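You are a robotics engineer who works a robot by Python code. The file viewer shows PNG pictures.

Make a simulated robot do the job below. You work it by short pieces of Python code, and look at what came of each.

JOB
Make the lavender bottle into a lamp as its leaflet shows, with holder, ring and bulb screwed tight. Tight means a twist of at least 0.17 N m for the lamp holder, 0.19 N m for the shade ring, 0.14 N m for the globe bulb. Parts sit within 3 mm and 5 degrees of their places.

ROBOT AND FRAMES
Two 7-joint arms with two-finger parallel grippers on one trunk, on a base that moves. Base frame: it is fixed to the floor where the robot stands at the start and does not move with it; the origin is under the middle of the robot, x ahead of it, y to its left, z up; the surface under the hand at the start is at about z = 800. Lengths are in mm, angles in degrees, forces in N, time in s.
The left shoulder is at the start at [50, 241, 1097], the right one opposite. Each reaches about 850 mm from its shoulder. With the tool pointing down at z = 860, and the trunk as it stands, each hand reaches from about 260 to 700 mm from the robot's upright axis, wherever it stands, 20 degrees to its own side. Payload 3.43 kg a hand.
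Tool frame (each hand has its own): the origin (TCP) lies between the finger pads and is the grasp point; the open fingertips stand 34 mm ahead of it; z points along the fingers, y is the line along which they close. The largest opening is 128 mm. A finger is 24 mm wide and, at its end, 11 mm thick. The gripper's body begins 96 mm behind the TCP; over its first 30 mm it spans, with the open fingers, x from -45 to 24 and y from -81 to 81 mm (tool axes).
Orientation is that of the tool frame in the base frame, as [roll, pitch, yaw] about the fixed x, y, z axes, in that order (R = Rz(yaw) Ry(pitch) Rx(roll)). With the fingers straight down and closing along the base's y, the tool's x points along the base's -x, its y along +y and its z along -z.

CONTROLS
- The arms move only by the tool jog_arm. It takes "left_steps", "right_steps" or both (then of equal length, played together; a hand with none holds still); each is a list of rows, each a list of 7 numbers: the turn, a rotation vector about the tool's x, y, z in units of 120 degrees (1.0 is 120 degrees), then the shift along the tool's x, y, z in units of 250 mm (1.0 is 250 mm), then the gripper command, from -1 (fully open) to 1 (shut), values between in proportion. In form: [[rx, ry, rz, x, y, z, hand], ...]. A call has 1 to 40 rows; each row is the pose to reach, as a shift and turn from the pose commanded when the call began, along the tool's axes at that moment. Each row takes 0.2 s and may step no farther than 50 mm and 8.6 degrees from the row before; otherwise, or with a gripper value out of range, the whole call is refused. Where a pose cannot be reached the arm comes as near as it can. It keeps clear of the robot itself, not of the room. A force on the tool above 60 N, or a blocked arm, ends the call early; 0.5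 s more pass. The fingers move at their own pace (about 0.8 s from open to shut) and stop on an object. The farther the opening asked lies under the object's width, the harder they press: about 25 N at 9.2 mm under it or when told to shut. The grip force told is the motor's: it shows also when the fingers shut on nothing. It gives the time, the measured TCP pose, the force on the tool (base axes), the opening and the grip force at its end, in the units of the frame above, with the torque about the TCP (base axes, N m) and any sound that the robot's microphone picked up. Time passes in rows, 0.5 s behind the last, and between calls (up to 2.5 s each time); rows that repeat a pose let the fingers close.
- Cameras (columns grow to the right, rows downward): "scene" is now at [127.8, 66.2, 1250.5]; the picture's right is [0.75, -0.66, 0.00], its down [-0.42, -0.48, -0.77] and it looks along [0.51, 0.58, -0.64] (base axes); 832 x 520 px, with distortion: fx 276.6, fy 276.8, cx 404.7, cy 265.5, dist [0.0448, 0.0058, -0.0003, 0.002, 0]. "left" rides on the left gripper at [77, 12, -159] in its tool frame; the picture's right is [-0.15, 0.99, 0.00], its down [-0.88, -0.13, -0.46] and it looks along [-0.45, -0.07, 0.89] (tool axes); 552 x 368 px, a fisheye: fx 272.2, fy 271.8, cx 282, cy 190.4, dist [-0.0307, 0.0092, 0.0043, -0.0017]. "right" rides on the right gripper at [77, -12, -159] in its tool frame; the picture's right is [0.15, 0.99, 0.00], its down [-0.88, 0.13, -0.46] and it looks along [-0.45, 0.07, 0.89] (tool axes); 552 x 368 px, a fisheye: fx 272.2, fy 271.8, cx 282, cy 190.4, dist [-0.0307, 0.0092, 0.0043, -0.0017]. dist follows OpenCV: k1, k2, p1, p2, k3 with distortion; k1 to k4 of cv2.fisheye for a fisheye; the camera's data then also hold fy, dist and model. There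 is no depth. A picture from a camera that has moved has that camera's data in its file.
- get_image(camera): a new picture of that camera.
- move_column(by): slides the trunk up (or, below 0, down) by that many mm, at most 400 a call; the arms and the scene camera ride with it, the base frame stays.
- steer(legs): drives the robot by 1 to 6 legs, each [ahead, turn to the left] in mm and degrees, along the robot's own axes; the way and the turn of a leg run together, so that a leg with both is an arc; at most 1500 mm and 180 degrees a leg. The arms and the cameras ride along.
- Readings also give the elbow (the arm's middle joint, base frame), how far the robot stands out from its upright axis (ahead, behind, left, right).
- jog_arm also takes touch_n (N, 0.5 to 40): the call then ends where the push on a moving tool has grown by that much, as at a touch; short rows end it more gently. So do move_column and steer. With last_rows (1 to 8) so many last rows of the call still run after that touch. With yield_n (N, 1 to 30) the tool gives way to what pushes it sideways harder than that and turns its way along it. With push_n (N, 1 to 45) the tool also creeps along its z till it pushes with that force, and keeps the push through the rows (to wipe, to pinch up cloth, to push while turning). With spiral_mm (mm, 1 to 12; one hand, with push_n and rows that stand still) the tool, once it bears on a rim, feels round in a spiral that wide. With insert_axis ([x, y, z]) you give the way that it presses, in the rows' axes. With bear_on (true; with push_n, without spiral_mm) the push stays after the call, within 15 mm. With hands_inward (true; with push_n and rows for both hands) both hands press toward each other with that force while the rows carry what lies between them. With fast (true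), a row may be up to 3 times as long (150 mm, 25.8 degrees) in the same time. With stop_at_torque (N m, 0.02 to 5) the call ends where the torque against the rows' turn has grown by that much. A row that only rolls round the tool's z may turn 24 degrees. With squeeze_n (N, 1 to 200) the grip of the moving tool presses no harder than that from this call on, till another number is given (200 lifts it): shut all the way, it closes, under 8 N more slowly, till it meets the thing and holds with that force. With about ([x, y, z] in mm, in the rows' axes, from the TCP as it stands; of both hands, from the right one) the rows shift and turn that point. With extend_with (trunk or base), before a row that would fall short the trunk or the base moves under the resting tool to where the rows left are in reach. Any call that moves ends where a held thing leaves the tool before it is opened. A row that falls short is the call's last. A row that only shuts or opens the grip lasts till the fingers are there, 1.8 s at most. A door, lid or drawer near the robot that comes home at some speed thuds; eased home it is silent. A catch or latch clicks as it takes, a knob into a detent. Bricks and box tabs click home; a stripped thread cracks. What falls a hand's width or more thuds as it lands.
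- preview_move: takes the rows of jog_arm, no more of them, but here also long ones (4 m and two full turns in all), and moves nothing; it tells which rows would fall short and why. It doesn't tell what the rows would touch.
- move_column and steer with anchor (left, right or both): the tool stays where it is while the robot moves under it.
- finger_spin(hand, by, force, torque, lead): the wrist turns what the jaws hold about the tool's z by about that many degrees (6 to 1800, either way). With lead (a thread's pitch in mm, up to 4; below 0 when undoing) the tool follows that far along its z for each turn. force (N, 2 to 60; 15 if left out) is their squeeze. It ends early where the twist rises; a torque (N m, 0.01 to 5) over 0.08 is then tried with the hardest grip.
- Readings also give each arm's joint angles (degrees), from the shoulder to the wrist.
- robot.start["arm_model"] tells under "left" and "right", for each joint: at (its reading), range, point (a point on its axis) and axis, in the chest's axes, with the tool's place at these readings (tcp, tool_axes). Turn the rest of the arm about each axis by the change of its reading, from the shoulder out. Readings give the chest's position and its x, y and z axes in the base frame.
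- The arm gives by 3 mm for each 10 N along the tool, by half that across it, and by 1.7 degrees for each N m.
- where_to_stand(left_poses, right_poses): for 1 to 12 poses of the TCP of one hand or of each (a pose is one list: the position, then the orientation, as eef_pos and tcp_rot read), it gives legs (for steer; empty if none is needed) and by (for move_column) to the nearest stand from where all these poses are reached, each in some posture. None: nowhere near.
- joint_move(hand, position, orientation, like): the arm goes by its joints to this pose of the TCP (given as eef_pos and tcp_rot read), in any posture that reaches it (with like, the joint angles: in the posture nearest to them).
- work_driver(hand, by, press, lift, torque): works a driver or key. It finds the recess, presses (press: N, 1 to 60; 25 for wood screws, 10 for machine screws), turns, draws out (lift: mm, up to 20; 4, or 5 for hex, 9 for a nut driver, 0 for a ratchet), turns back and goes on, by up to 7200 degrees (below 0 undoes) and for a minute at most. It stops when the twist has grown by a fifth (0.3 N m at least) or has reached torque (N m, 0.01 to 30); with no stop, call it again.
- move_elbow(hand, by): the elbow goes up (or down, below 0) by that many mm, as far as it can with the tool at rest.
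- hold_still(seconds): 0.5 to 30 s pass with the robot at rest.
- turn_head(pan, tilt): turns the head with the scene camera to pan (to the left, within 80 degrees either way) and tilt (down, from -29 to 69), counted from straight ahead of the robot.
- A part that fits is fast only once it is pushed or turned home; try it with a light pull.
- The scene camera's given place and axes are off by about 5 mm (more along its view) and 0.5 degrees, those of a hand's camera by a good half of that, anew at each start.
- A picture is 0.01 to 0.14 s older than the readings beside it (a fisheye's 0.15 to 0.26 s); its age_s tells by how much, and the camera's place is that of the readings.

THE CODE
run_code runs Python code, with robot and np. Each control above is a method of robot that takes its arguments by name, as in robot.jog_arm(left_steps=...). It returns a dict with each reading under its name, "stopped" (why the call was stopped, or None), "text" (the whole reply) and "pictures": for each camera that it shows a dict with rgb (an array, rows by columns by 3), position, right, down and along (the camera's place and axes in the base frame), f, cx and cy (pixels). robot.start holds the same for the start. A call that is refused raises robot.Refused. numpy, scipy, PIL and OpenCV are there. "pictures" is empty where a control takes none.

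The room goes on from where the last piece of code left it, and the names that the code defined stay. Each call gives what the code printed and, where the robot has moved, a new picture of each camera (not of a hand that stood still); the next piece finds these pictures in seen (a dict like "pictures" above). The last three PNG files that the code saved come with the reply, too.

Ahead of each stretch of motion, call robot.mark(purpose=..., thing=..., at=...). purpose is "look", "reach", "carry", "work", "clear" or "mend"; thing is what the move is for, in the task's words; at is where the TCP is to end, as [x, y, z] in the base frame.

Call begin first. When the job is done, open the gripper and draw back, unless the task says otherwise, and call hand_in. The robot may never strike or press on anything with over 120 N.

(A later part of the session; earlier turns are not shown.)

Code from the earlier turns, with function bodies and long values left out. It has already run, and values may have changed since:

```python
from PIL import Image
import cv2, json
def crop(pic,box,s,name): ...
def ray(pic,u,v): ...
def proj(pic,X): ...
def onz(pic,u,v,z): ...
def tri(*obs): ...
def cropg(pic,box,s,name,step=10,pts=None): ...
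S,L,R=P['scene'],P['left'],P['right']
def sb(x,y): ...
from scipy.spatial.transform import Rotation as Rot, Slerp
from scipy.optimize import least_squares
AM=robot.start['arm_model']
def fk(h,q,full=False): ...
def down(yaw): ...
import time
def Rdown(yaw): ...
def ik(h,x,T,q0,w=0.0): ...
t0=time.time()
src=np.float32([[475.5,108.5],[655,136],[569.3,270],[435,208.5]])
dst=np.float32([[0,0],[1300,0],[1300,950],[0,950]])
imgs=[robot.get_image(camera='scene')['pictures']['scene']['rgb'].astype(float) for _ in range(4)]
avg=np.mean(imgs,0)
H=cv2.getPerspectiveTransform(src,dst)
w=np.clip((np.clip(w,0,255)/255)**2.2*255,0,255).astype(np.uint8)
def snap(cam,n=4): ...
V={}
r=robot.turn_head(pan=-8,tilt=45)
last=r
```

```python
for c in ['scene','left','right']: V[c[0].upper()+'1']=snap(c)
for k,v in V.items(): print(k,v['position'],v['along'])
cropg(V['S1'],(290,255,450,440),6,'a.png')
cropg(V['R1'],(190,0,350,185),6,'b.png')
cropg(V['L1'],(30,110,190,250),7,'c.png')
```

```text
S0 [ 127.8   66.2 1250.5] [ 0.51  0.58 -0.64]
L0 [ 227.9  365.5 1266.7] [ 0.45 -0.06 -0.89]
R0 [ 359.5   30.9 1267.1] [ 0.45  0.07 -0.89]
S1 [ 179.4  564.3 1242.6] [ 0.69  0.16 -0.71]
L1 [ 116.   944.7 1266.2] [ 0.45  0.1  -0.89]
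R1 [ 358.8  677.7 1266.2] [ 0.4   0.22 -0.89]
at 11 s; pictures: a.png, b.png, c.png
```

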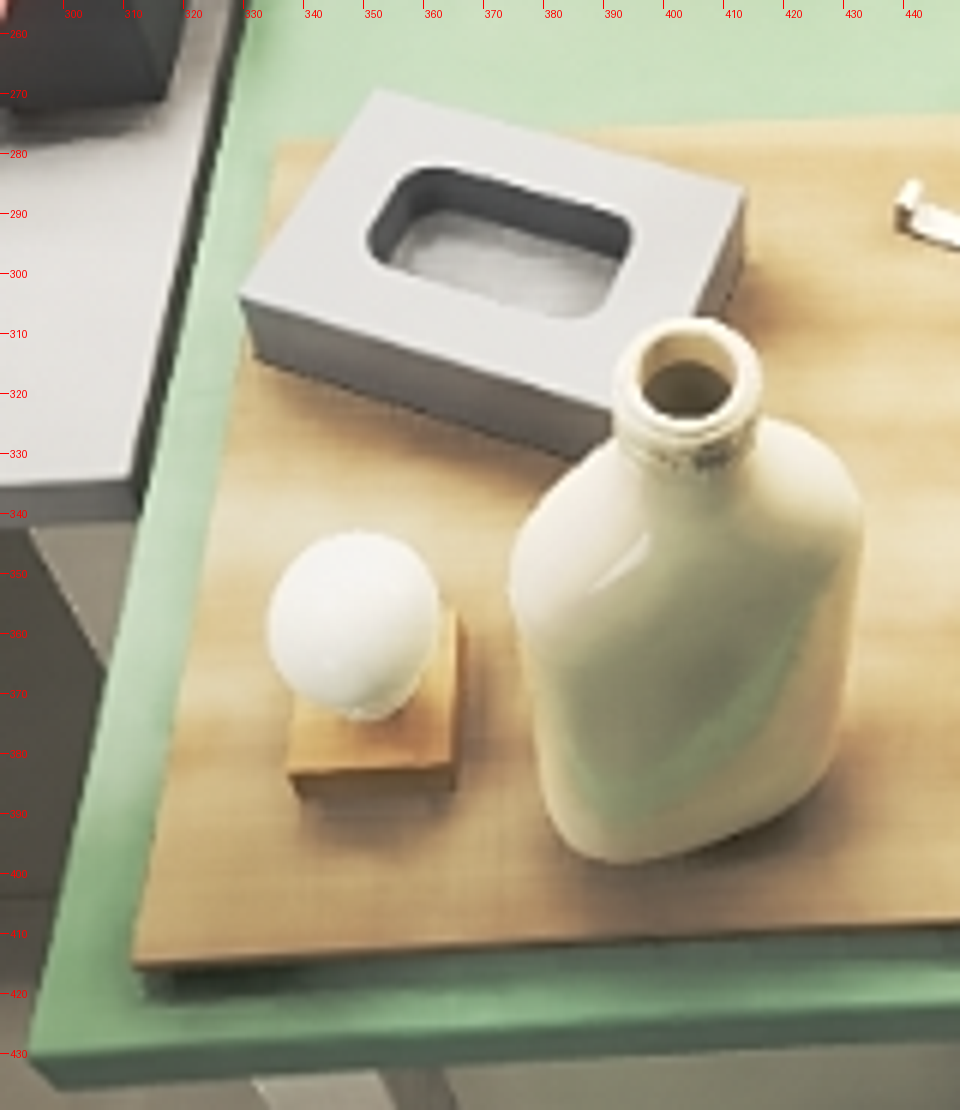

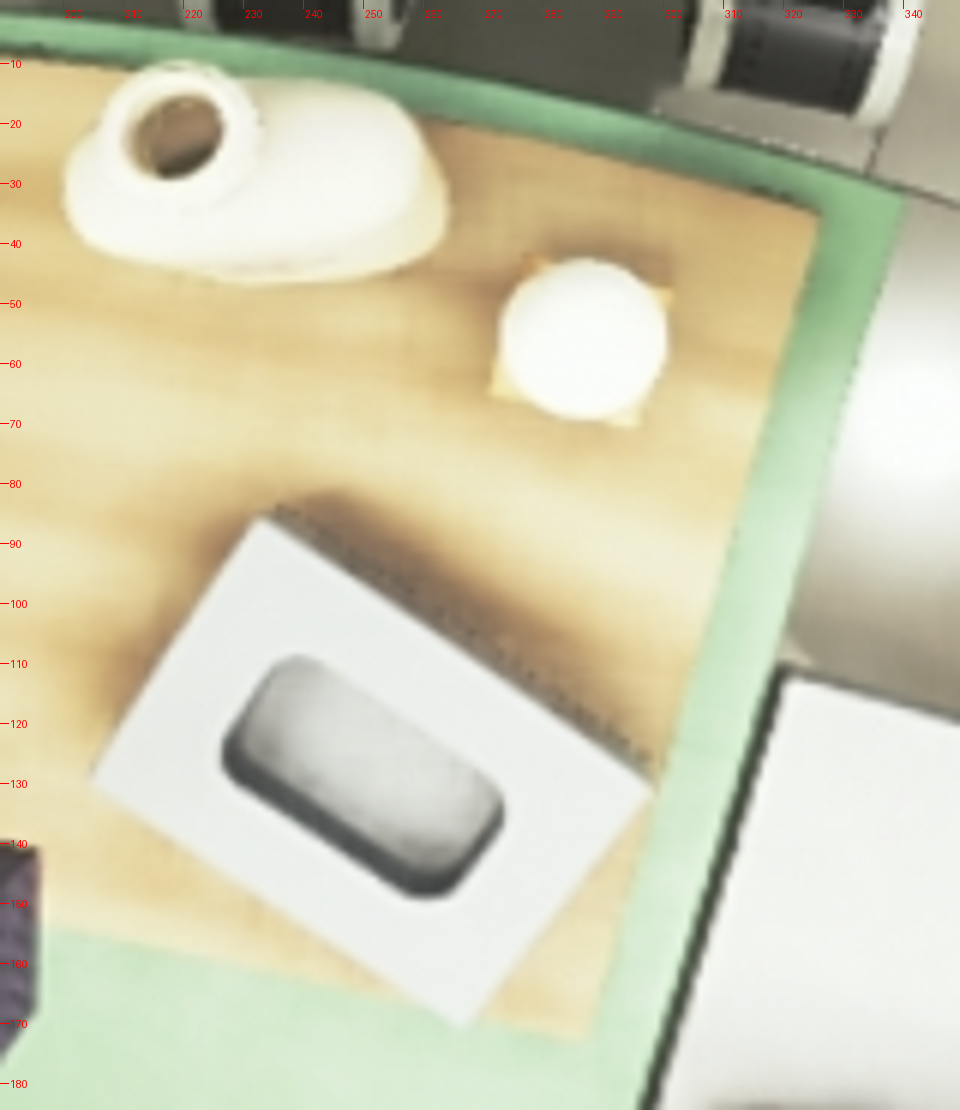

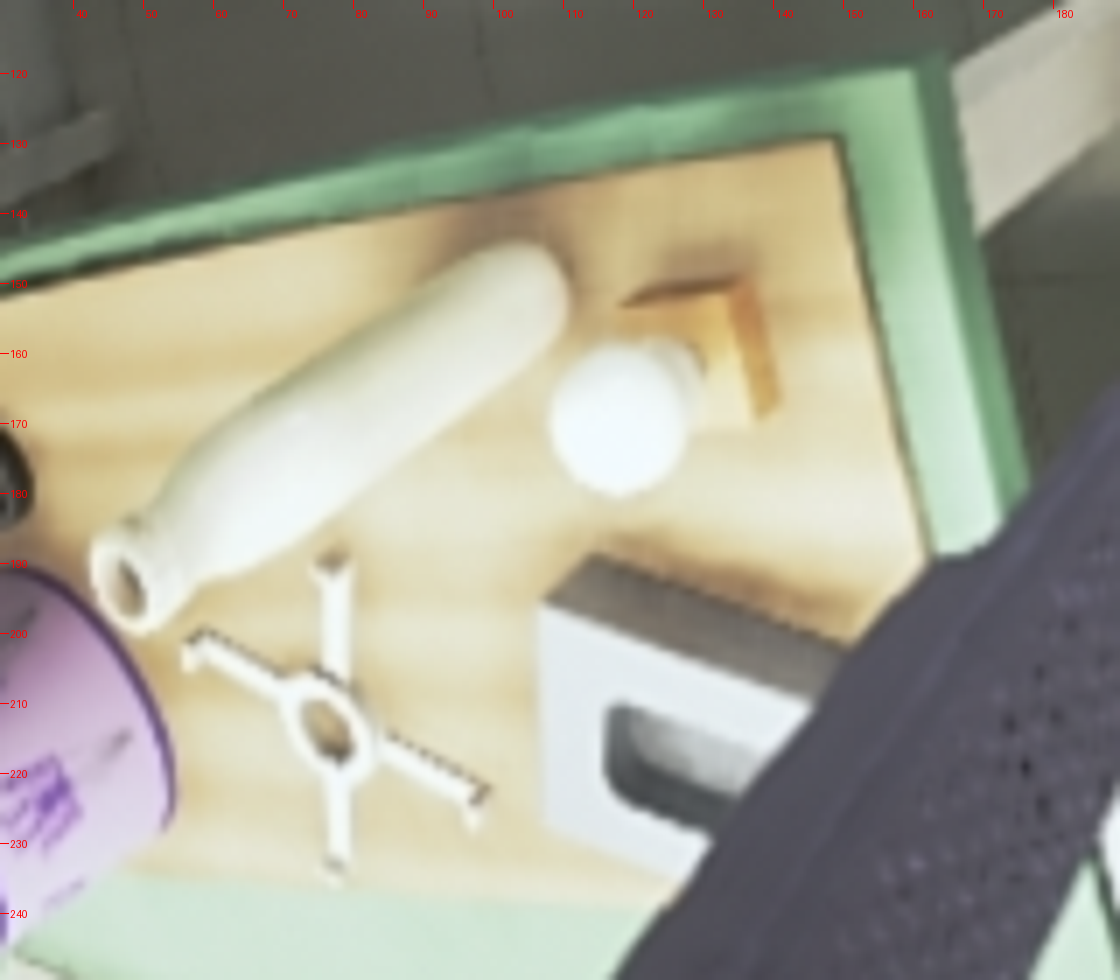

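```python
cropg(V['S1'],(425,230,735,420),4.5,'a.png')
cropg(V['R1'],(20,0,200,150),7,'b.png')
cropg(V['S1'],(425,80,675,255),5,'c.png')
```

```text
at 11 s; pictures: a.png, b.png, c.png
```

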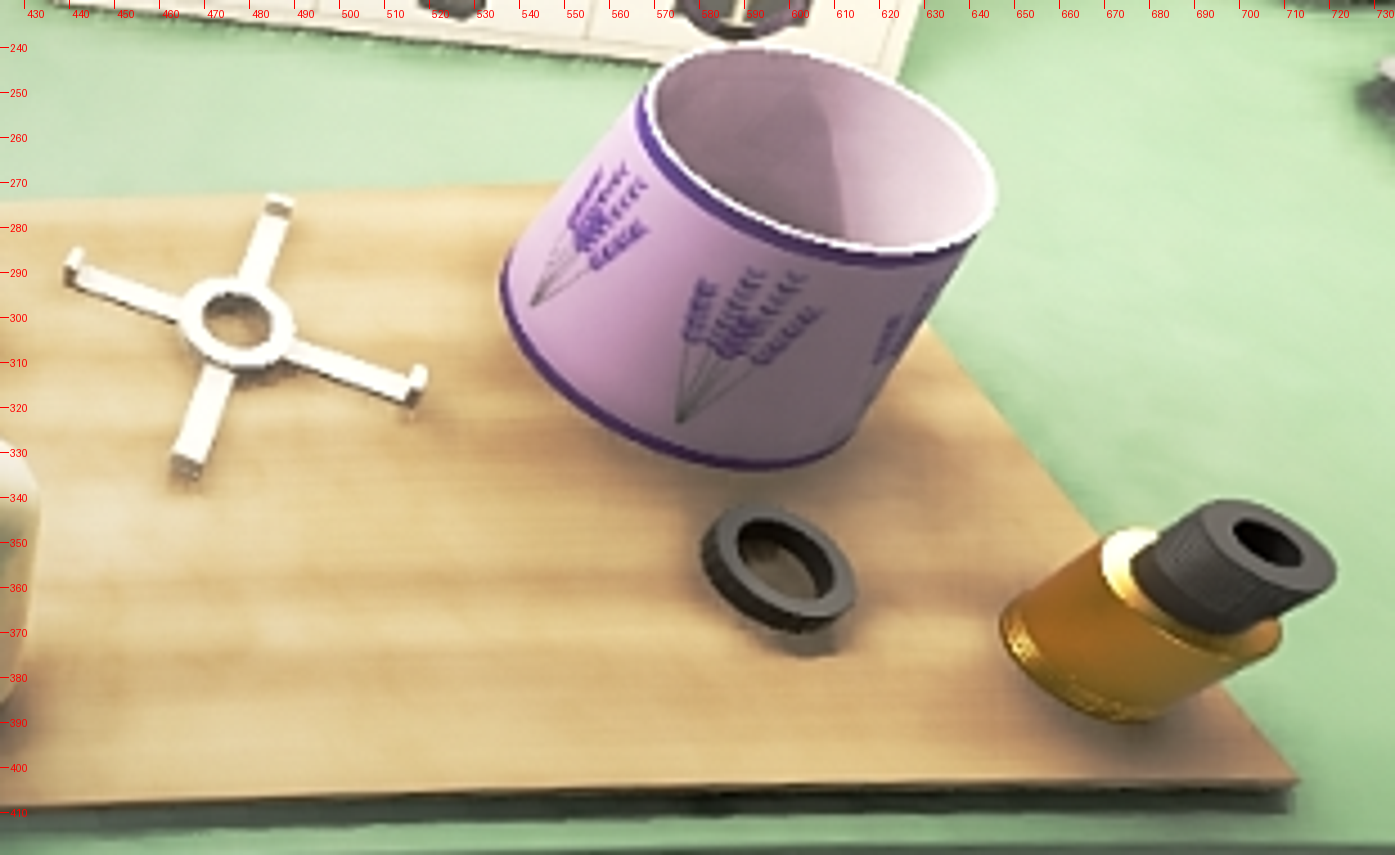

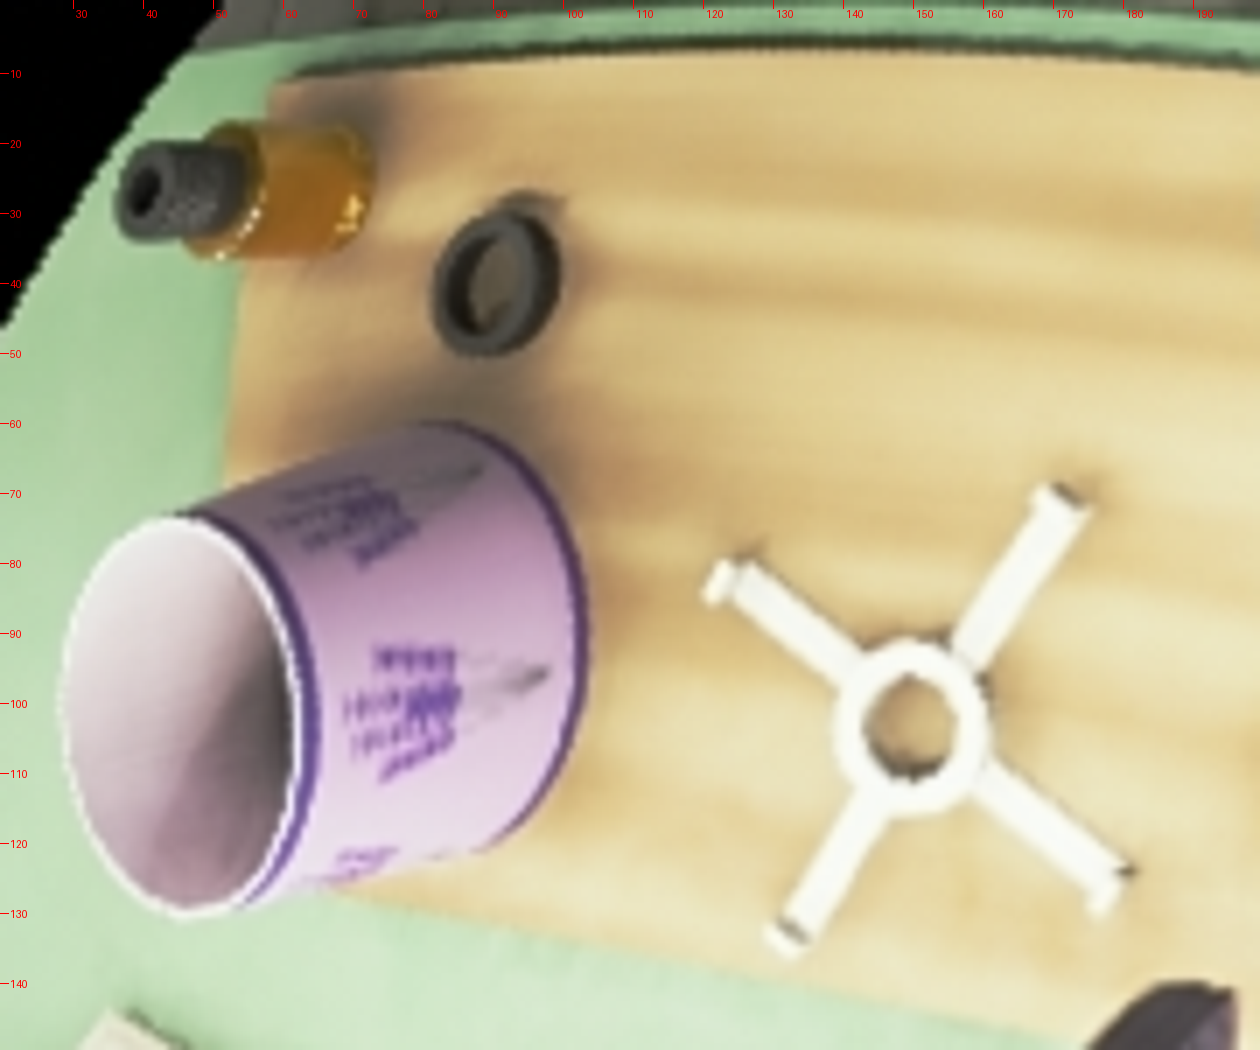

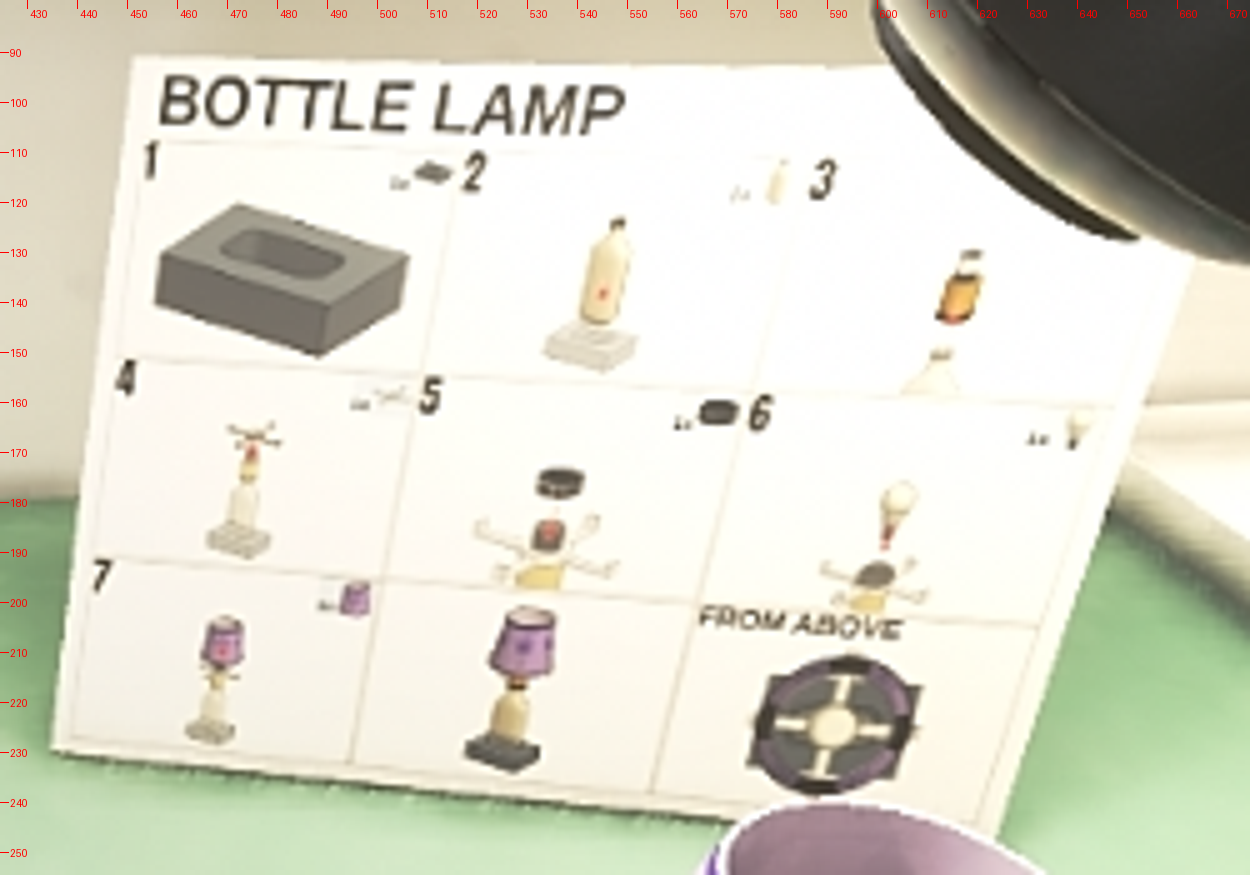

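```python
OBS=[]
def add(view,box,s,d):
    for n,(X,Y) in d.items(): OBS.append((view,n,box[0]+X/s-.5,box[1]+Y/s-.5))
add('S1',(290,255),6,dict(C=(378,88),B=(746,188),D=(240,295),bNL=(132,965),bFL=(277,143),tNL=(28,1057),g=(130,477),bulb=(353,620),btop=(688,374),sNL=(287,775),sNR=(453,764)))
add('R1',(190,0),6,dict(A=(261,515),B=(89,779),C=(464,1029),D=(654,793),bNL=(821,213),bFL=(588,1038),tNL=(906,199),g=(786,675),bulb=(583,339),btop=(174,137),sNL=(673,291),sNR=(527,256)))
add('L1',(30,110),7,dict(A=(540,603),B=(546,826),bNL=(834,139),tNL=(913,68),bulb=(618,420),btop=(128,588),spider=(326,732),sNL=(728,294),sNR=(617,308)))
add('S1',(425,230),4.5,dict(spider=(237,319),ring=(786,559),holder=(1268,545),bNR=(1299,779),st1=(531,305),st2=(678,423)))
add('R1',(20,0),7,dict(spider=(912,727),ring=(481,287),holder=(144,191),bNR=(272,84),st1=(549,674),st2=(485,466)))
add('S0',(280,180),10,dict(A=(692,513),B=(977,418),btop=(352,120),bNL=(42,690),sNL=(220,611)))
add('S0',(420,215),8,dict(ring=(198,648),holder=(507,671),st2=(245,515),st3=(468,601),bFR=(866,452)))
add('S0',(260,170),5,dict(spider=(743,378),tNL=(74,407)))
add('L0',(320,80),6,dict(A=(706,481),D=(989,491),btop=(929,412),spider=(308,764),bNL=(881,9)))
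add('L0',(190,160),8,dict(ring=(676,252),holder=(247,426),bNR=(131,174),st2=(814,416),st3=(571,503)))
add('R0',(350,95),6,dict(A=(1052,425),B=(959,610),spider=(745,569),ring=(425,317),holder=(277,310),bNR=(57,117),bNL=(1199,126),st3=(283,478),bFR=(52,833)))
CAL={'scene':np.zeros(6),'left':np.zeros(6),'right':np.zeros(6)}; VD={}
def corr(p,m=None,d=None):
    m=CAL[p['cam']] if m is None else m
    A=np.stack([p['right'],p['down'],p['along']],1)
    U,_,Wt=np.linalg.svd(A); A=U@Wt
    pos=p['position']+A@m[:3]; A=A@Rot.from_rotvec(np.radians(m[3:6])).as_matrix()
    if d is not None:
        pos=pos+d[:3]; A=Rot.from_rotvec(np.radians(d[3:6])).as_matrix()@A
    q=dict(p); q.update(position=pos,right=A[:,0],down=A[:,1],along=A[:,2]); return q
def CV(k): return corr(V[k],None,VD.get(k))
names=sorted({o[1] for o in OBS}); views=sorted({o[0] for o in OBS})
X0=np.array([tri(*[(V[v],u,w) for v,n,u,w in OBS if n==nm])[0] for nm in names])
cams=['scene','left','right']
def unpack(x):
    return {c:x[6*i:6*i+6] for i,c in enumerate(cams)},{v:x[18+6*i:24+6*i] for i,v in enumerate(views)},x[18+6*len(views):-3].reshape(-1,3),x[-3:]
def res(x):
    m,d,X,od=unpack(x); r=[]
    cv={v:corr(V[v],m[V[v]['cam']],d[v]) for v in views}
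    Ro=Rot.from_euler('z',od[2],degrees=True).as_matrix()
    for v,n,u,w in OBS:
        Y=X[names.index(n)]
        if v[1]=='0': Y=Ro@Y+[od[0],od[1],0]
        r+=list((proj(cv[v],Y)[0]-[u,w])/0.35)
    for c in cams: r+=list(m[c]/(np.array([3,3,5,.35,.35,.35])*(1 if c=='scene' else .6)))
    for v in views: r+=list(d[v]/np.array([.4,.4,.4,.06,.06,.06]))
    r+=list(od/[5,5,.5])
    return np.array(r)
sol=least_squares(res,np.r_[np.zeros(18+6*len(views)),X0.ravel(),0,0,0],loss='soft_l1')
m,d,X,od=unpack(sol.x); print(m,od); print('rms',np.sqrt(np.mean(sol.fun[:2*len(OBS)]**2))*.35)
sd=np.sqrt(np.diag(np.linalg.inv(sol.jac.T@sol.jac))); ms,_,Xs,ods=unpack(sd); print(ms,ods)
PT=dict(zip(names,X))
for n,a,b in zip(names,X,Xs): print(n,a,b)
CAL.update(m); VD.update(d); print(d)
```

```text
{'scene': array([-0.21,  2.29,  7.76, -0.5 ,  0.05,  0.26]), 'left': array([-0.37,  0.69,  0.37, -0.25, -0.11,  0.01]), 'right': array([ 5.78,  0.52, -2.15, -0.15,  0.02, -0.04])} [-0.41  0.34 -0.08]
rms 0.2810768475797265
{'scene': array([1.58, 1.77, 1.87, 0.15, 0.15, 0.14]), 'left': array([1.6 , 1.44, 2.09, 0.18, 0.14, 0.13]), 'right': array([1.54, 1.43, 2.26, 0.17, 0.12, 0.13])} [1.67 2.83 0.1 ]
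A [424.31 632.75 841.1 ] [1.89 1.52 3.22]
B [511.33 622.06 841.24] [2.25 1.6  3.29]
C [527.55 748.68 841.63] [2.78 1.77 3.93]
D [441.19 760.74 839.66] [2.24 1.75 3.81]
bFL [524.96 788.87 807.95] [2.9  1.98 4.29]
bFR [673.1  251.05 807.19] [4.5  3.01 4.9 ]
bNL [277.37 721.66 806.79] [1.47 1.4  3.29]
bNR [423.71 183.64 808.17] [2.14 2.86 3.45]
btop [347.02 603.48 985.58] [1.47 1.41 2.67]
bulb [343.87 683.61 863.24] [1.63 1.42 3.21]
g [398.72 783.66 799.96] [2.03 1.77 3.99]
holder [449.16 229.45 888.77] [2.07 2.65 3.04]
ring [456.61 317.15 821.25] [2.1  2.32 3.3 ]
sNL [319.86 697.66 824.11] [1.56 1.4  3.26]
sNR [330.5  659.28 824.51] [1.6  1.41 3.33]
spider [520.58 503.09 819.21] [2.29 1.82 3.35]
st1 [548.49 389.37 827.01] [2.78 2.41 3.86]
st2 [502.94 342.91 824.39] [2.3  2.31 3.46]
st3 [518.14 280.72 826.2 ] [2.48 2.59 3.48]
tNL [257.49 740.34 796.46] [1.46 1.4  3.36]
{'L0': array([ 0.09,  0.04,  0.05, -0.01, -0.03,  0.01]), 'L1': array([-0.03, -0.08, -0.05, -0.  ,  0.01, -0.01]), 'R0': array([-0.01, -0.02, -0.1 , -0.04, -0.01, -0.02]), 'R1': array([-0.03,  0.11,  0.14,  0.04,  0.01,  0.02]), 'S0': array([-0.07, -0.02,  0.01,  0.01,  0.  ,  0.02]), 'S1': array([ 0.06, -0.03, -0.06, -0.01,  0.01, -0.03])}
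at 11 s; pictures: none, as the robot has not moved
```

```python
def pose(r,h): return np.array(r[h+'_eef_pos'],float),Rot.from_euler('xyz',r[h+'_tcp_rot'],degrees=True).as_matrix()
RD={'0':robot.start,'1':last}
def fingerpts(r,h,gap=None):
    x,T=pose(r,h); g=(r[h+'_finger_gap'] if gap is None else gap)/2
    return np.array([x+T@[a,s*g,z] for s in (-1,1) for a in (-12,12) for z in (34,20,0,-20,-40)])
for k,h in (('R1','right'),('L1','left'),('R0','right'),('L0','left')):
    x,T=pose(RD[k[1]],h); print(k,T.T@(V[k]['position']-x),T.T@V[k]['along'])
cropg(V['R1'],(120,125,440,250),4.5,'a.png',pts=proj(V['R1'],fingerpts(last,'right')))
cropg(V['L1'],(120,125,440,250),4.5,'b.png',pts=proj(V['L1'],fingerpts(last,'left')))
cropg(V['S1'],(190,100,410,220),6,'c.png',pts=proj(CV('S1'),fingerpts(last,'right')))
```

```text
R1 [  76.3   -12.72 -158.13] [-0.45  0.06  0.89]
L1 [  75.88   11.53 -159.1 ] [-0.45 -0.07  0.89]
R0 [  78.   -11.8 -158.4] [-0.45  0.07  0.89]
L0 [  76.42   10.42 -159.75] [-0.45 -0.06  0.89]
at 11 s; pictures: a.png, b.png, c.png
```

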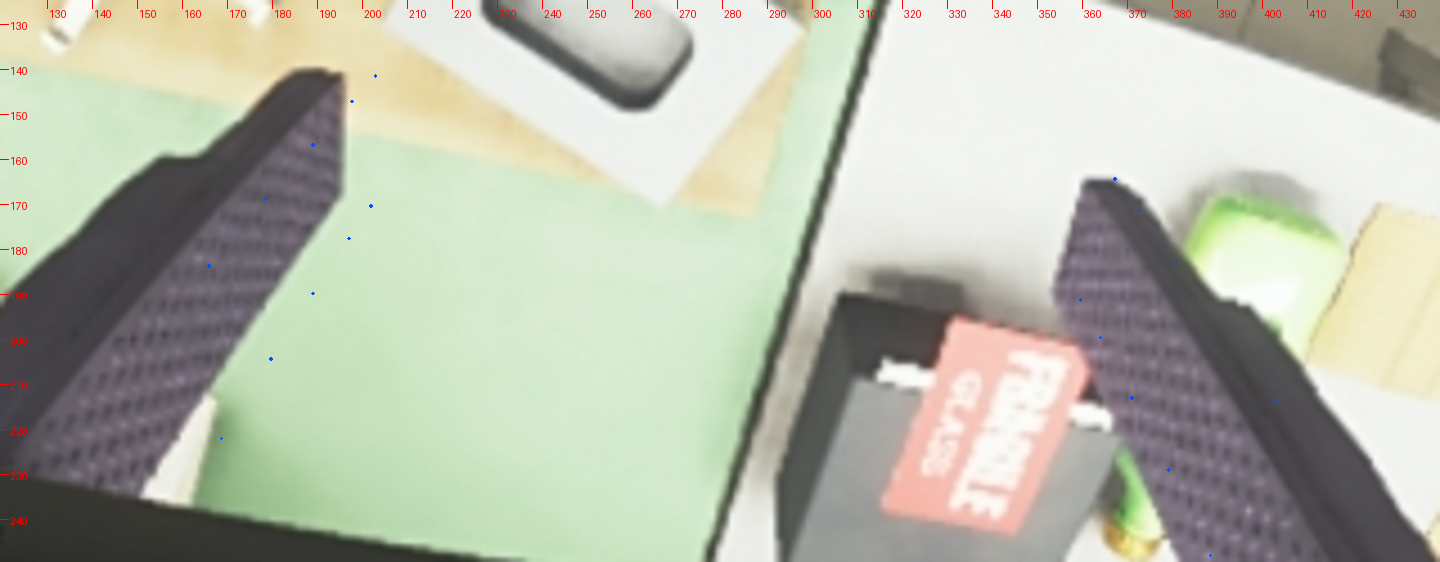

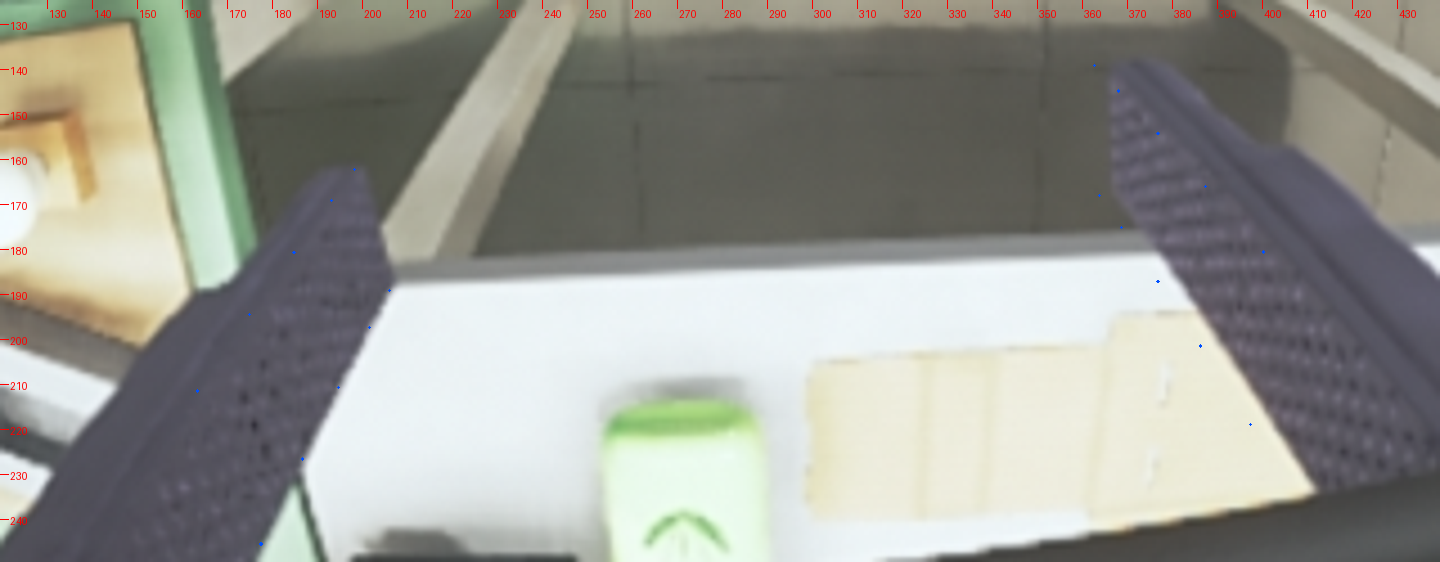

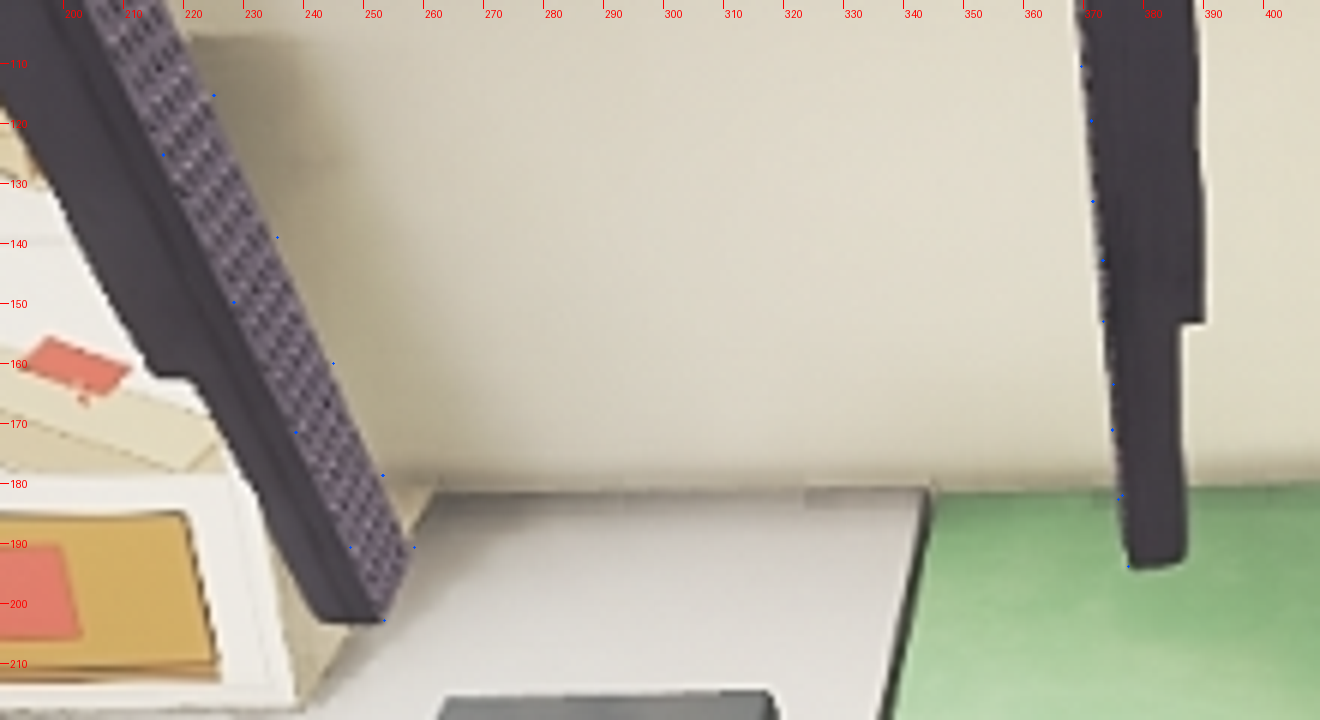

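```python
def camR(p):
    A=np.stack([p['right'],p['down'],p['along']],1); U,_,Wt=np.linalg.svd(A); return U@Wt
NOM={}
for h,s in (('left',1),('right',-1)):
    a=np.radians(8.3); t=np.radians(27.1)
    rt=np.array([-s*np.sin(a),np.cos(a),0]); al=np.array([-np.sin(t)*np.cos(a),-s*np.sin(t)*np.sin(a),np.cos(t)])
    NOM[h]=(np.array([77,11.6*s,-159.]),np.stack([rt,np.cross(al,rt),al],1))
def toolest(r,h,p=None):
    x,T=pose(r,h)
    if p is None: return x,T
    T2=camR(p)@NOM[h][1].T
    Tm=Rot.from_matrix([T,T2]).mean().as_matrix()
    return (x+p['position']-Tm@NOM[h][0])/2,Tm
TOOL={}
def reg(tag,r):
    RD[tag]=r
    for h in ('left','right'):
        k=h[0].upper()+tag
        TOOL[h,tag]=toolest(r,h,V[k].get('raw',V[k]) if k in V else None)
        if k in V:
            p=V[k]; p.setdefault('raw',dict(p)); x,T=TOOL[h,tag]; A=T@NOM[h][1]
            p.update(position=x+T@NOM[h][0],right=A[:,0],down=A[:,1],along=A[:,2])
reg('0',robot.start); reg('1',last)
def look(tag,r,cs=('scene','left','right')):
    for c in cs: V[c[0].upper()+tag]=snap(c)
    reg(tag,r)
FO=[]
def addf(view,h,box,s,d):
    for (sx,sy),(X,Y) in d.items(): FO.append((view,h,sx,sy,box[0]+X/s-.5,box[1]+Y/s-.5))
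addf('R1','right',(120,125),4.5,{(1,-1):(343,73),(-1,-1):(343,194),(1,1):(1084,182),(-1,1):(1054,290)})
addf('L1','left',(120,125),4.5,{(1,-1):(365,170),(-1,-1):(396,283),(1,1):(1110,65),(-1,1):(1113,187)})
addf('S1','right',(190,100),6,{(1,1):(386,622),(-1,1):(411,551),(1,-1):(1129,568)})
def bundle(verbose=True):
    names=sorted({o[1] for o in OBS}); views=sorted({o[0] for o in OBS}|{o[0] for o in FO})
    X0=np.array([PT[nm] if nm in PT else tri(*[(CV(v),u,w) for v,n,u,w in OBS if n==nm])[0] for nm in names])
    def unpack(x): return {c:x[6*i:6*i+6] for i,c in enumerate(cams)},{v:x[18+6*i:24+6*i] for i,v in enumerate(views)},x[18+6*len(views):-5].reshape(-1,3),x[-5:]
    idx={v:([names.index(o[1]) for o in OBS if o[0]==v],np.array([o[2:] for o in OBS if o[0]==v])) for v in views}
    def res(x):
        m,d,X,od=unpack(x); r=[]
        cv={v:corr(V[v],m[V[v]['cam']],d[v]) for v in views}
        Ro=Rot.from_euler('z',od[2],degrees=True).as_matrix()
        for v in views:
            if not idx[v][0]: continue
            Y=X[idx[v][0]]
            if v[1:]=='0': Y=Y@Ro.T+[od[0],od[1],0]
            r+=list(((proj(cv[v],Y)-idx[v][1])/0.35).ravel())
        for v,h,sx,sy,u,w in FO:
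            xx,T=TOOL[h,v[1:]]; Y=xx+T@[sx*(11+od[3]),sy*(RD[v[1:]][h+'_finger_gap']/2),34+od[4]]
            own=V[v]['cam']==h
            r+=list((proj(corr(V[v],m[h]) if own else cv[v],Y)[0]-[u,w])/(0.4 if own else .6))
        for c in cams: r+=list(m[c]/(np.array([4,4,6,.4,.4,.4])*(1 if c=='scene' else .65)))
        for v in views: r+=list(d[v]/np.array([.4,.4,.4,.05,.05,.05]))
        r+=list(od/[2,2,.2,1,.5])
        return np.array(r)
    sol=least_squares(res,np.r_[np.concatenate([CAL[c] for c in cams]),np.zeros(6*len(views)),X0.ravel(),np.zeros(5)],loss='soft_l1',f_scale=2)
    m,d,X,od=unpack(sol.x); sd=np.sqrt(np.diag(np.linalg.inv(sol.jac.T@sol.jac))); ms,_,Xs,ods=unpack(sd)
    CAL.update(m); VD.update(d); PT.update(zip(names,X))
    print(m,od,'\n',ms,'rms',np.sqrt(np.mean(sol.fun[:2*len(OBS)]**2))*.35, 'fing',sol.fun[2*len(OBS):2*len(OBS)+2*len(FO)])
    if verbose:
        for n,a,b in zip(names,X,Xs): print(n,a,b)
bundle()
cropg(V['S1'],(170,195,340,325),7,'a.png')
cropg(V['R1'],(280,160,430,270),7,'b.png')
```

```text
{'scene': array([ 1.56,  2.22,  8.78, -0.57, -0.06,  0.33]), 'left': array([-1.91,  1.25,  1.95, -0.24, -0.02,  0.03]), 'right': array([ 3.56,  0.68,  0.45, -0.04,  0.13, -0.09])} [-0.45 -0.61 -0.06  0.11 -0.1 ] 
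 {'scene': array([0.88, 1.01, 0.83, 0.12, 0.11, 0.1 ]), 'left': array([0.47, 0.58, 0.63, 0.14, 0.11, 0.08]), 'right': array([0.43, 0.6 , 0.68, 0.14, 0.1 , 0.08])} rms 0.27878600019939476 fing [ 1.53  1.4  -0.32  0.61 -0.55 -2.75 -1.3  -0.25 -0.21 -0.65  0.21 -0.55 -0.27  0.8  -0.01  0.06 -0.68 -0.86  0.17  0.03 -0.78 -1.4 ]
A [425.17 632.54 839.82] [0.82 0.66 1.27]
B [512.14 622.   839.82] [0.98 0.66 1.36]
C [527.56 748.34 841.62] [1.62 0.94 2.44]
D [441.61 760.31 839.44] [1.03 0.87 1.83]
bFL [524.79 788.4  808.25] [1.76 1.19 2.82]
bFR [674.47 251.24 804.8 ] [3.18 1.93 3.4 ]
bNL [278.06 721.34 805.99] [0.72 0.62 1.28]
bNR [424.91 183.61 806.17] [1.14 1.2  1.53]
btop [348.1  603.08 984.4 ] [0.54 0.48 0.92]
bulb [344.67 683.36 862.31] [0.72 0.58 1.33]
g [399.08 783.27 799.92] [1.07 1.02 2.41]
holder [450.38 229.26 887.02] [1.   1.09 1.22]
ring [457.72 317.08 819.57] [1.02 0.98 1.34]
sNL [320.59 697.41 823.27] [0.73 0.59 1.28]
sNR [331.26 659.07 823.62] [0.76 0.59 1.45]
spider [521.61 502.99 817.56] [1.01 0.77 1.38]
st1 [549.52 389.42 825.29] [1.7  1.37 2.35]
st2 [504.14 342.82 822.55] [1.13 1.01 1.53]
st3 [519.22 280.51 824.64] [1.29 1.15 1.68]
tNL [258.12 740.05 795.88] [0.75 0.63 1.34]
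at 11 s; pictures: a.png, b.png
```

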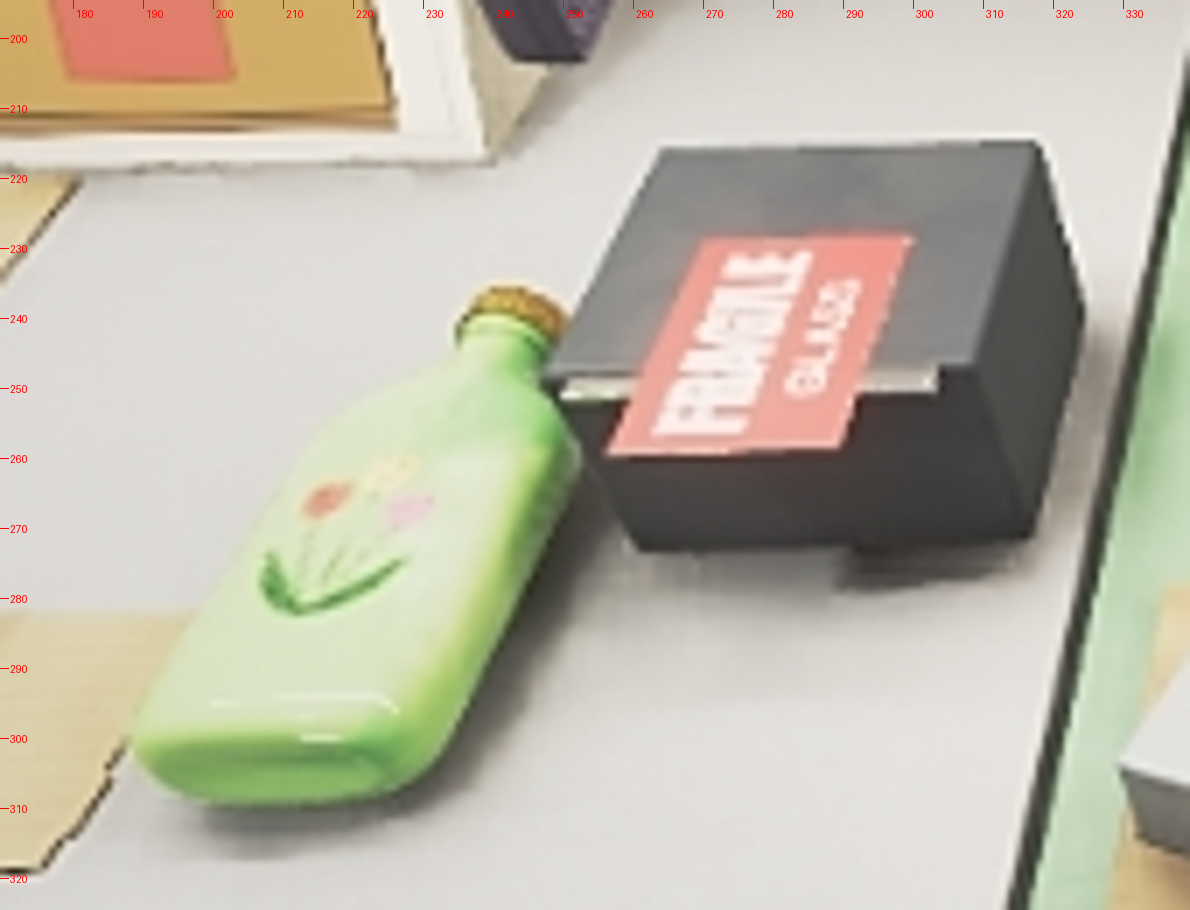

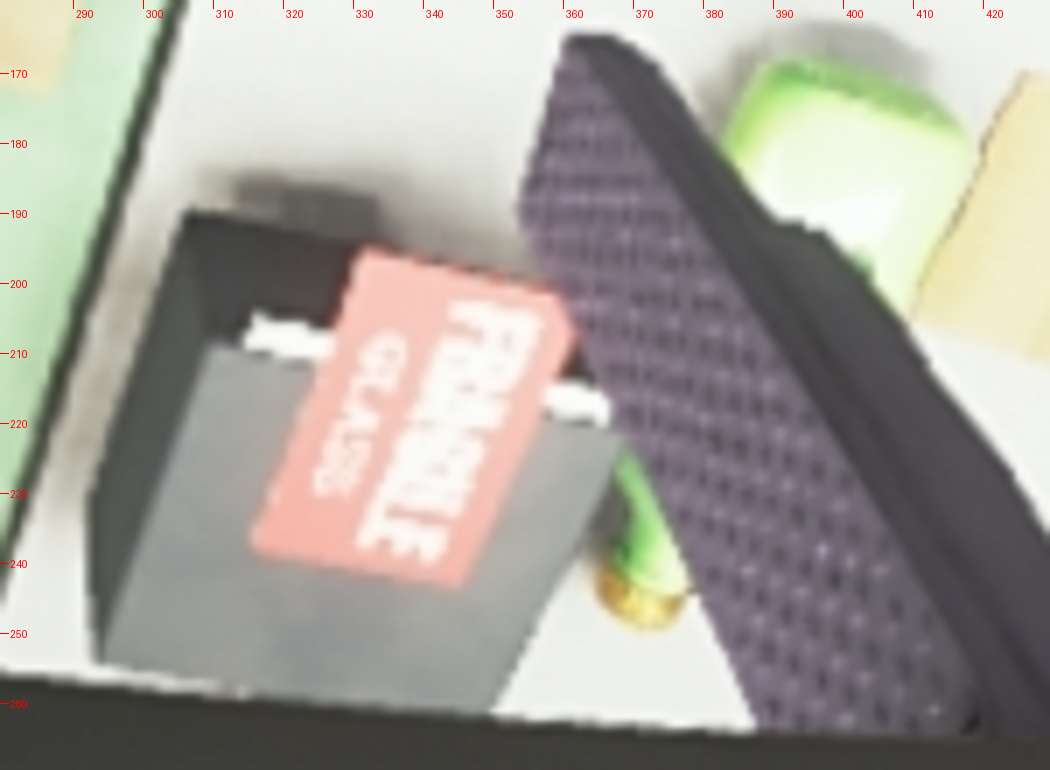

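```python
add('S1',(170,195),7,dict(kNR=(972,365),kFR=(1036,141),kb=(1033,538),l1=(840,447),l2=(915,233),l3=(703,237)))
add('R1',(280,160),7,dict(kNR=(211,343),kFR=(99,664),kb=(185,209),l1=(364,245),l2=(248,548),l3=(462,590)))
bundle(False)
for n in ['kNR','kFR','kb','l1','l2','l3']: print(n,PT[n])
print('kNL',onz(CV('S1'),247,248,PT['kNR'][2]),'wrap leaflet',onz(CV('S1'),239,218,798),onz(CV('S1'),55,218,798))
from scipy.ndimage import map_coordinates, gaussian_filter1d
def edges(pic,uv,nrm,rng,pol=0):
    ts=np.arange(-rng-1.5,rng+1.51,0.125)
    im=pic['rgb'].astype(float)
    xs=uv[:,0,None]+nrm[:,0,None]*ts; ys=uv[:,1,None]+nrm[:,1,None]*ts
    pr=np.stack([map_coordinates(im[...,c],[ys,xs],order=3,mode='nearest') for c in range(3)],-1)
    g=gaussian_filter1d(pr,4,axis=1,order=1)*8
    mag=np.linalg.norm(g,axis=-1)/1.73
    if pol: mag=mag*(np.sign(g.sum(-1))==pol)
    ismax=np.zeros_like(mag,bool); ismax[:,1:-1]=(mag[:,1:-1]>=mag[:,:-2])&(mag[:,1:-1]>=mag[:,2:])
    sc=mag*ismax*(np.abs(ts)<=rng)*np.exp(-.5*(ts/rng)**2)
    i=sc.argmax(1); st=sc[np.arange(len(i)),i]
    inside=(uv[:,0]>2)&(uv[:,1]>2)&(uv[:,0]<im.shape[1]-3)&(uv[:,1]<im.shape[0]-3)
    return uv+nrm*ts[i][:,None],st*inside
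def fit(model,x0,sig,rngs=(3,2,1.2,1.2),minst=3,quiet=False):
    # model(x)-> list of (viewkey, Nx3 curve[,polarity])
    x0=np.array(x0,float); x=x0.copy(); sig=np.array(sig,float)
    cvs={}
    def cv(k):
        if k not in cvs: cvs[k]=CV(k)
        return cvs[k]
    for rng in rngs:
        T=[]
        for c in model(x):
            uv=proj(cv(c[0]),c[1]); t=np.gradient(uv,axis=0); t/=np.linalg.norm(t,axis=1)[:,None]+1e-9; n=np.stack([-t[:,1],t[:,0]],1)
            e,st=edges(V[c[0]],uv,n,rng,c[2] if len(c)>2 else 0)
            sp=np.linalg.norm(np.gradient(uv,axis=0),axis=1)
            T.append((e,n,(st>minst)*np.sqrt(np.minimum(sp/3,1))*np.minimum(1,np.sqrt(st/15))))
        def f(x): return np.concatenate([((proj(cv(c[0]),c[1])-e)*n).sum(1)*w/.3 for c,(e,n,w) in zip(model(x),T)]+[(x-x0)/sig])
        s=least_squares(f,x,loss='cauchy',f_scale=1.2); x=s.x
    if not quiet:
        print('fit',x,'sd',np.sqrt(np.diag(np.linalg.pinv(s.jac.T@s.jac))))
        print('   res',[(c[0],round(float(np.sqrt(np.average(((proj(cv(c[0]),c[1])-e)*n).sum(1)**2,weights=w+1e-6))),2)) for c,(e,n,w) in zip(model(x),T)])
    return x
def circ(c,r,a0=0,a1=360,n=40,A=None):
    a=np.radians(np.linspace(a0,a1,n)); p=np.stack([r*np.cos(a),r*np.sin(a),0*a],1)
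    return np.array(c)+(p if A is None else p@A.T)
def seg(a,b,n=12,m=.08): return np.array(a)+np.linspace(m,1-m,n)[:,None]*(np.array(b)-np.array(a))
def Rz(a): return Rot.from_euler('z',a,degrees=True).as_matrix()
def rrect(c,yaw,a,b,r,n=7):
    P=[]
    cs=[(a-r,b-r),(-a+r,b-r),(-a+r,-b+r),(a-r,-b+r)]
    for i,(x,y) in enumerate(cs):
        arc=circ([x,y,0],r,90*i,90*i+90,n); P+=list(arc)
        x2,y2=cs[(i+1)%4]; P+=list(seg(arc[-1],arc[-1]+[x2-x,y2-y,0],12 if i%2==0 else 4,.1))
    return np.array(P)@Rz(yaw).T+c
def show(curves,keys,name='a.png',size=620,pad=12):
    ims=[]
    for k in keys:
        uv=np.concatenate([proj(CV(k),c[1]) for c in curves if c[0]==k])
        lo=uv.min(0)-pad; hi=uv.max(0)+pad; c=(lo+hi)/2; h=int(max(hi-lo)/2)+1
        box=(int(c[0])-h,int(c[1])-h,int(c[0])+h,int(c[1])+h)
        cropg(V[k],box,size/(2*h),'/tmp/_t.jpg' if False else '/tmp/_t.bmp',pts=uv); ims.append(Image.open('/tmp/_t.bmp').copy())
    nc=min(len(ims),3 if len(ims)!=4 else 2); nr=(len(ims)+nc-1)//nc
    W=Image.new('RGB',(size*nc,size*nr))
    for i,im in enumerate(ims): W.paste(im,(size*(i%nc),size*(i//nc)))
    W.save(name)
def mfoot(x):
    c=x[:3]; A=Rz(x[3]); co=[c+A@[sx*x[4],sy*x[5],0] for sx,sy in((-1,1),(-1,-1),(1,-1),(1,1))] # A B C D
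    out=[(k,rrect(c,x[3],x[6],x[7],x[8])) for k in ('S1','R1','S0')]
    out+=[('R1',seg(co[i],co[(i+1)%4])) for i in range(4)]+[('S1',seg(co[1],co[2])),('S1',seg(co[2],co[3])),('S1',seg(co[3],co[0])[:9]),('S1',seg(co[0],co[1])[4:]),('L1',seg(co[0],co[1])),('L1',seg(co[3],co[0])[3:]),('S0',seg(co[0],co[1])),('L0',seg(co[3],co[0]))]
    return out
FOOT=fit(mfoot,[476.6,690.8,840,83,64,44,38,18,11],[5,5,5,3,3,3,3,3,3])
show(mfoot(FOOT),['S1','R1','S0'])
```

```text
{'scene': array([ 1.44,  2.22,  8.86, -0.56, -0.05,  0.33]), 'left': array([-1.93,  1.23,  1.95, -0.25, -0.02,  0.04]), 'right': array([ 3.55,  0.64,  0.4 , -0.05,  0.14, -0.1 ])} [-0.42 -0.63 -0.06  0.12 -0.1 ] 
 {'scene': array([0.86, 1.01, 0.82, 0.12, 0.11, 0.1 ]), 'left': array([0.47, 0.58, 0.63, 0.14, 0.11, 0.08]), 'right': array([0.44, 0.59, 0.68, 0.14, 0.1 , 0.08])} rms 0.2597734542056051 fing [ 1.56  1.41 -0.29  0.61 -0.6  -2.74 -1.35 -0.25 -0.21 -0.66  0.21 -0.55 -0.27  0.79 -0.01  0.06 -0.72 -0.87  0.13  0.01 -0.73 -1.42]
kNR [540.87 839.7  871.7 ]
kFR [640.72 866.79 874.09]
kb [540.5  838.59 801.51]
l1 [498.24 855.01 876.8 ]
l2 [586.24 879.12 876.88]
l3 [571.12 938.6  876.72]
kNL [511.46 953.05 871.7 ] wrap leaflet [ 677.66 1122.29  798.  ] [ 575.36 1540.91  798.  ]
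fit [476.92 690.68 840.1   83.05  64.32  44.42  38.34  20.69  11.62] sd [0.12 0.09 0.21 0.13 0.12 0.1  0.17 0.1  0.65]
   res [('S1', 0.25), ('R1', 0.22), ('S0', 0.22), ('R1', 0.16), ('R1', 0.09), ('R1', 0.14), ('R1', 0.13), ('S1', 0.15), ('S1', 0.23), ('S1', 0.15), ('S1', 0.41), ('L1', 0.14), ('L1', 0.23), ('S0', 0.36), ('L0', 0.43)]
at 11 s; pictures: a.png
```

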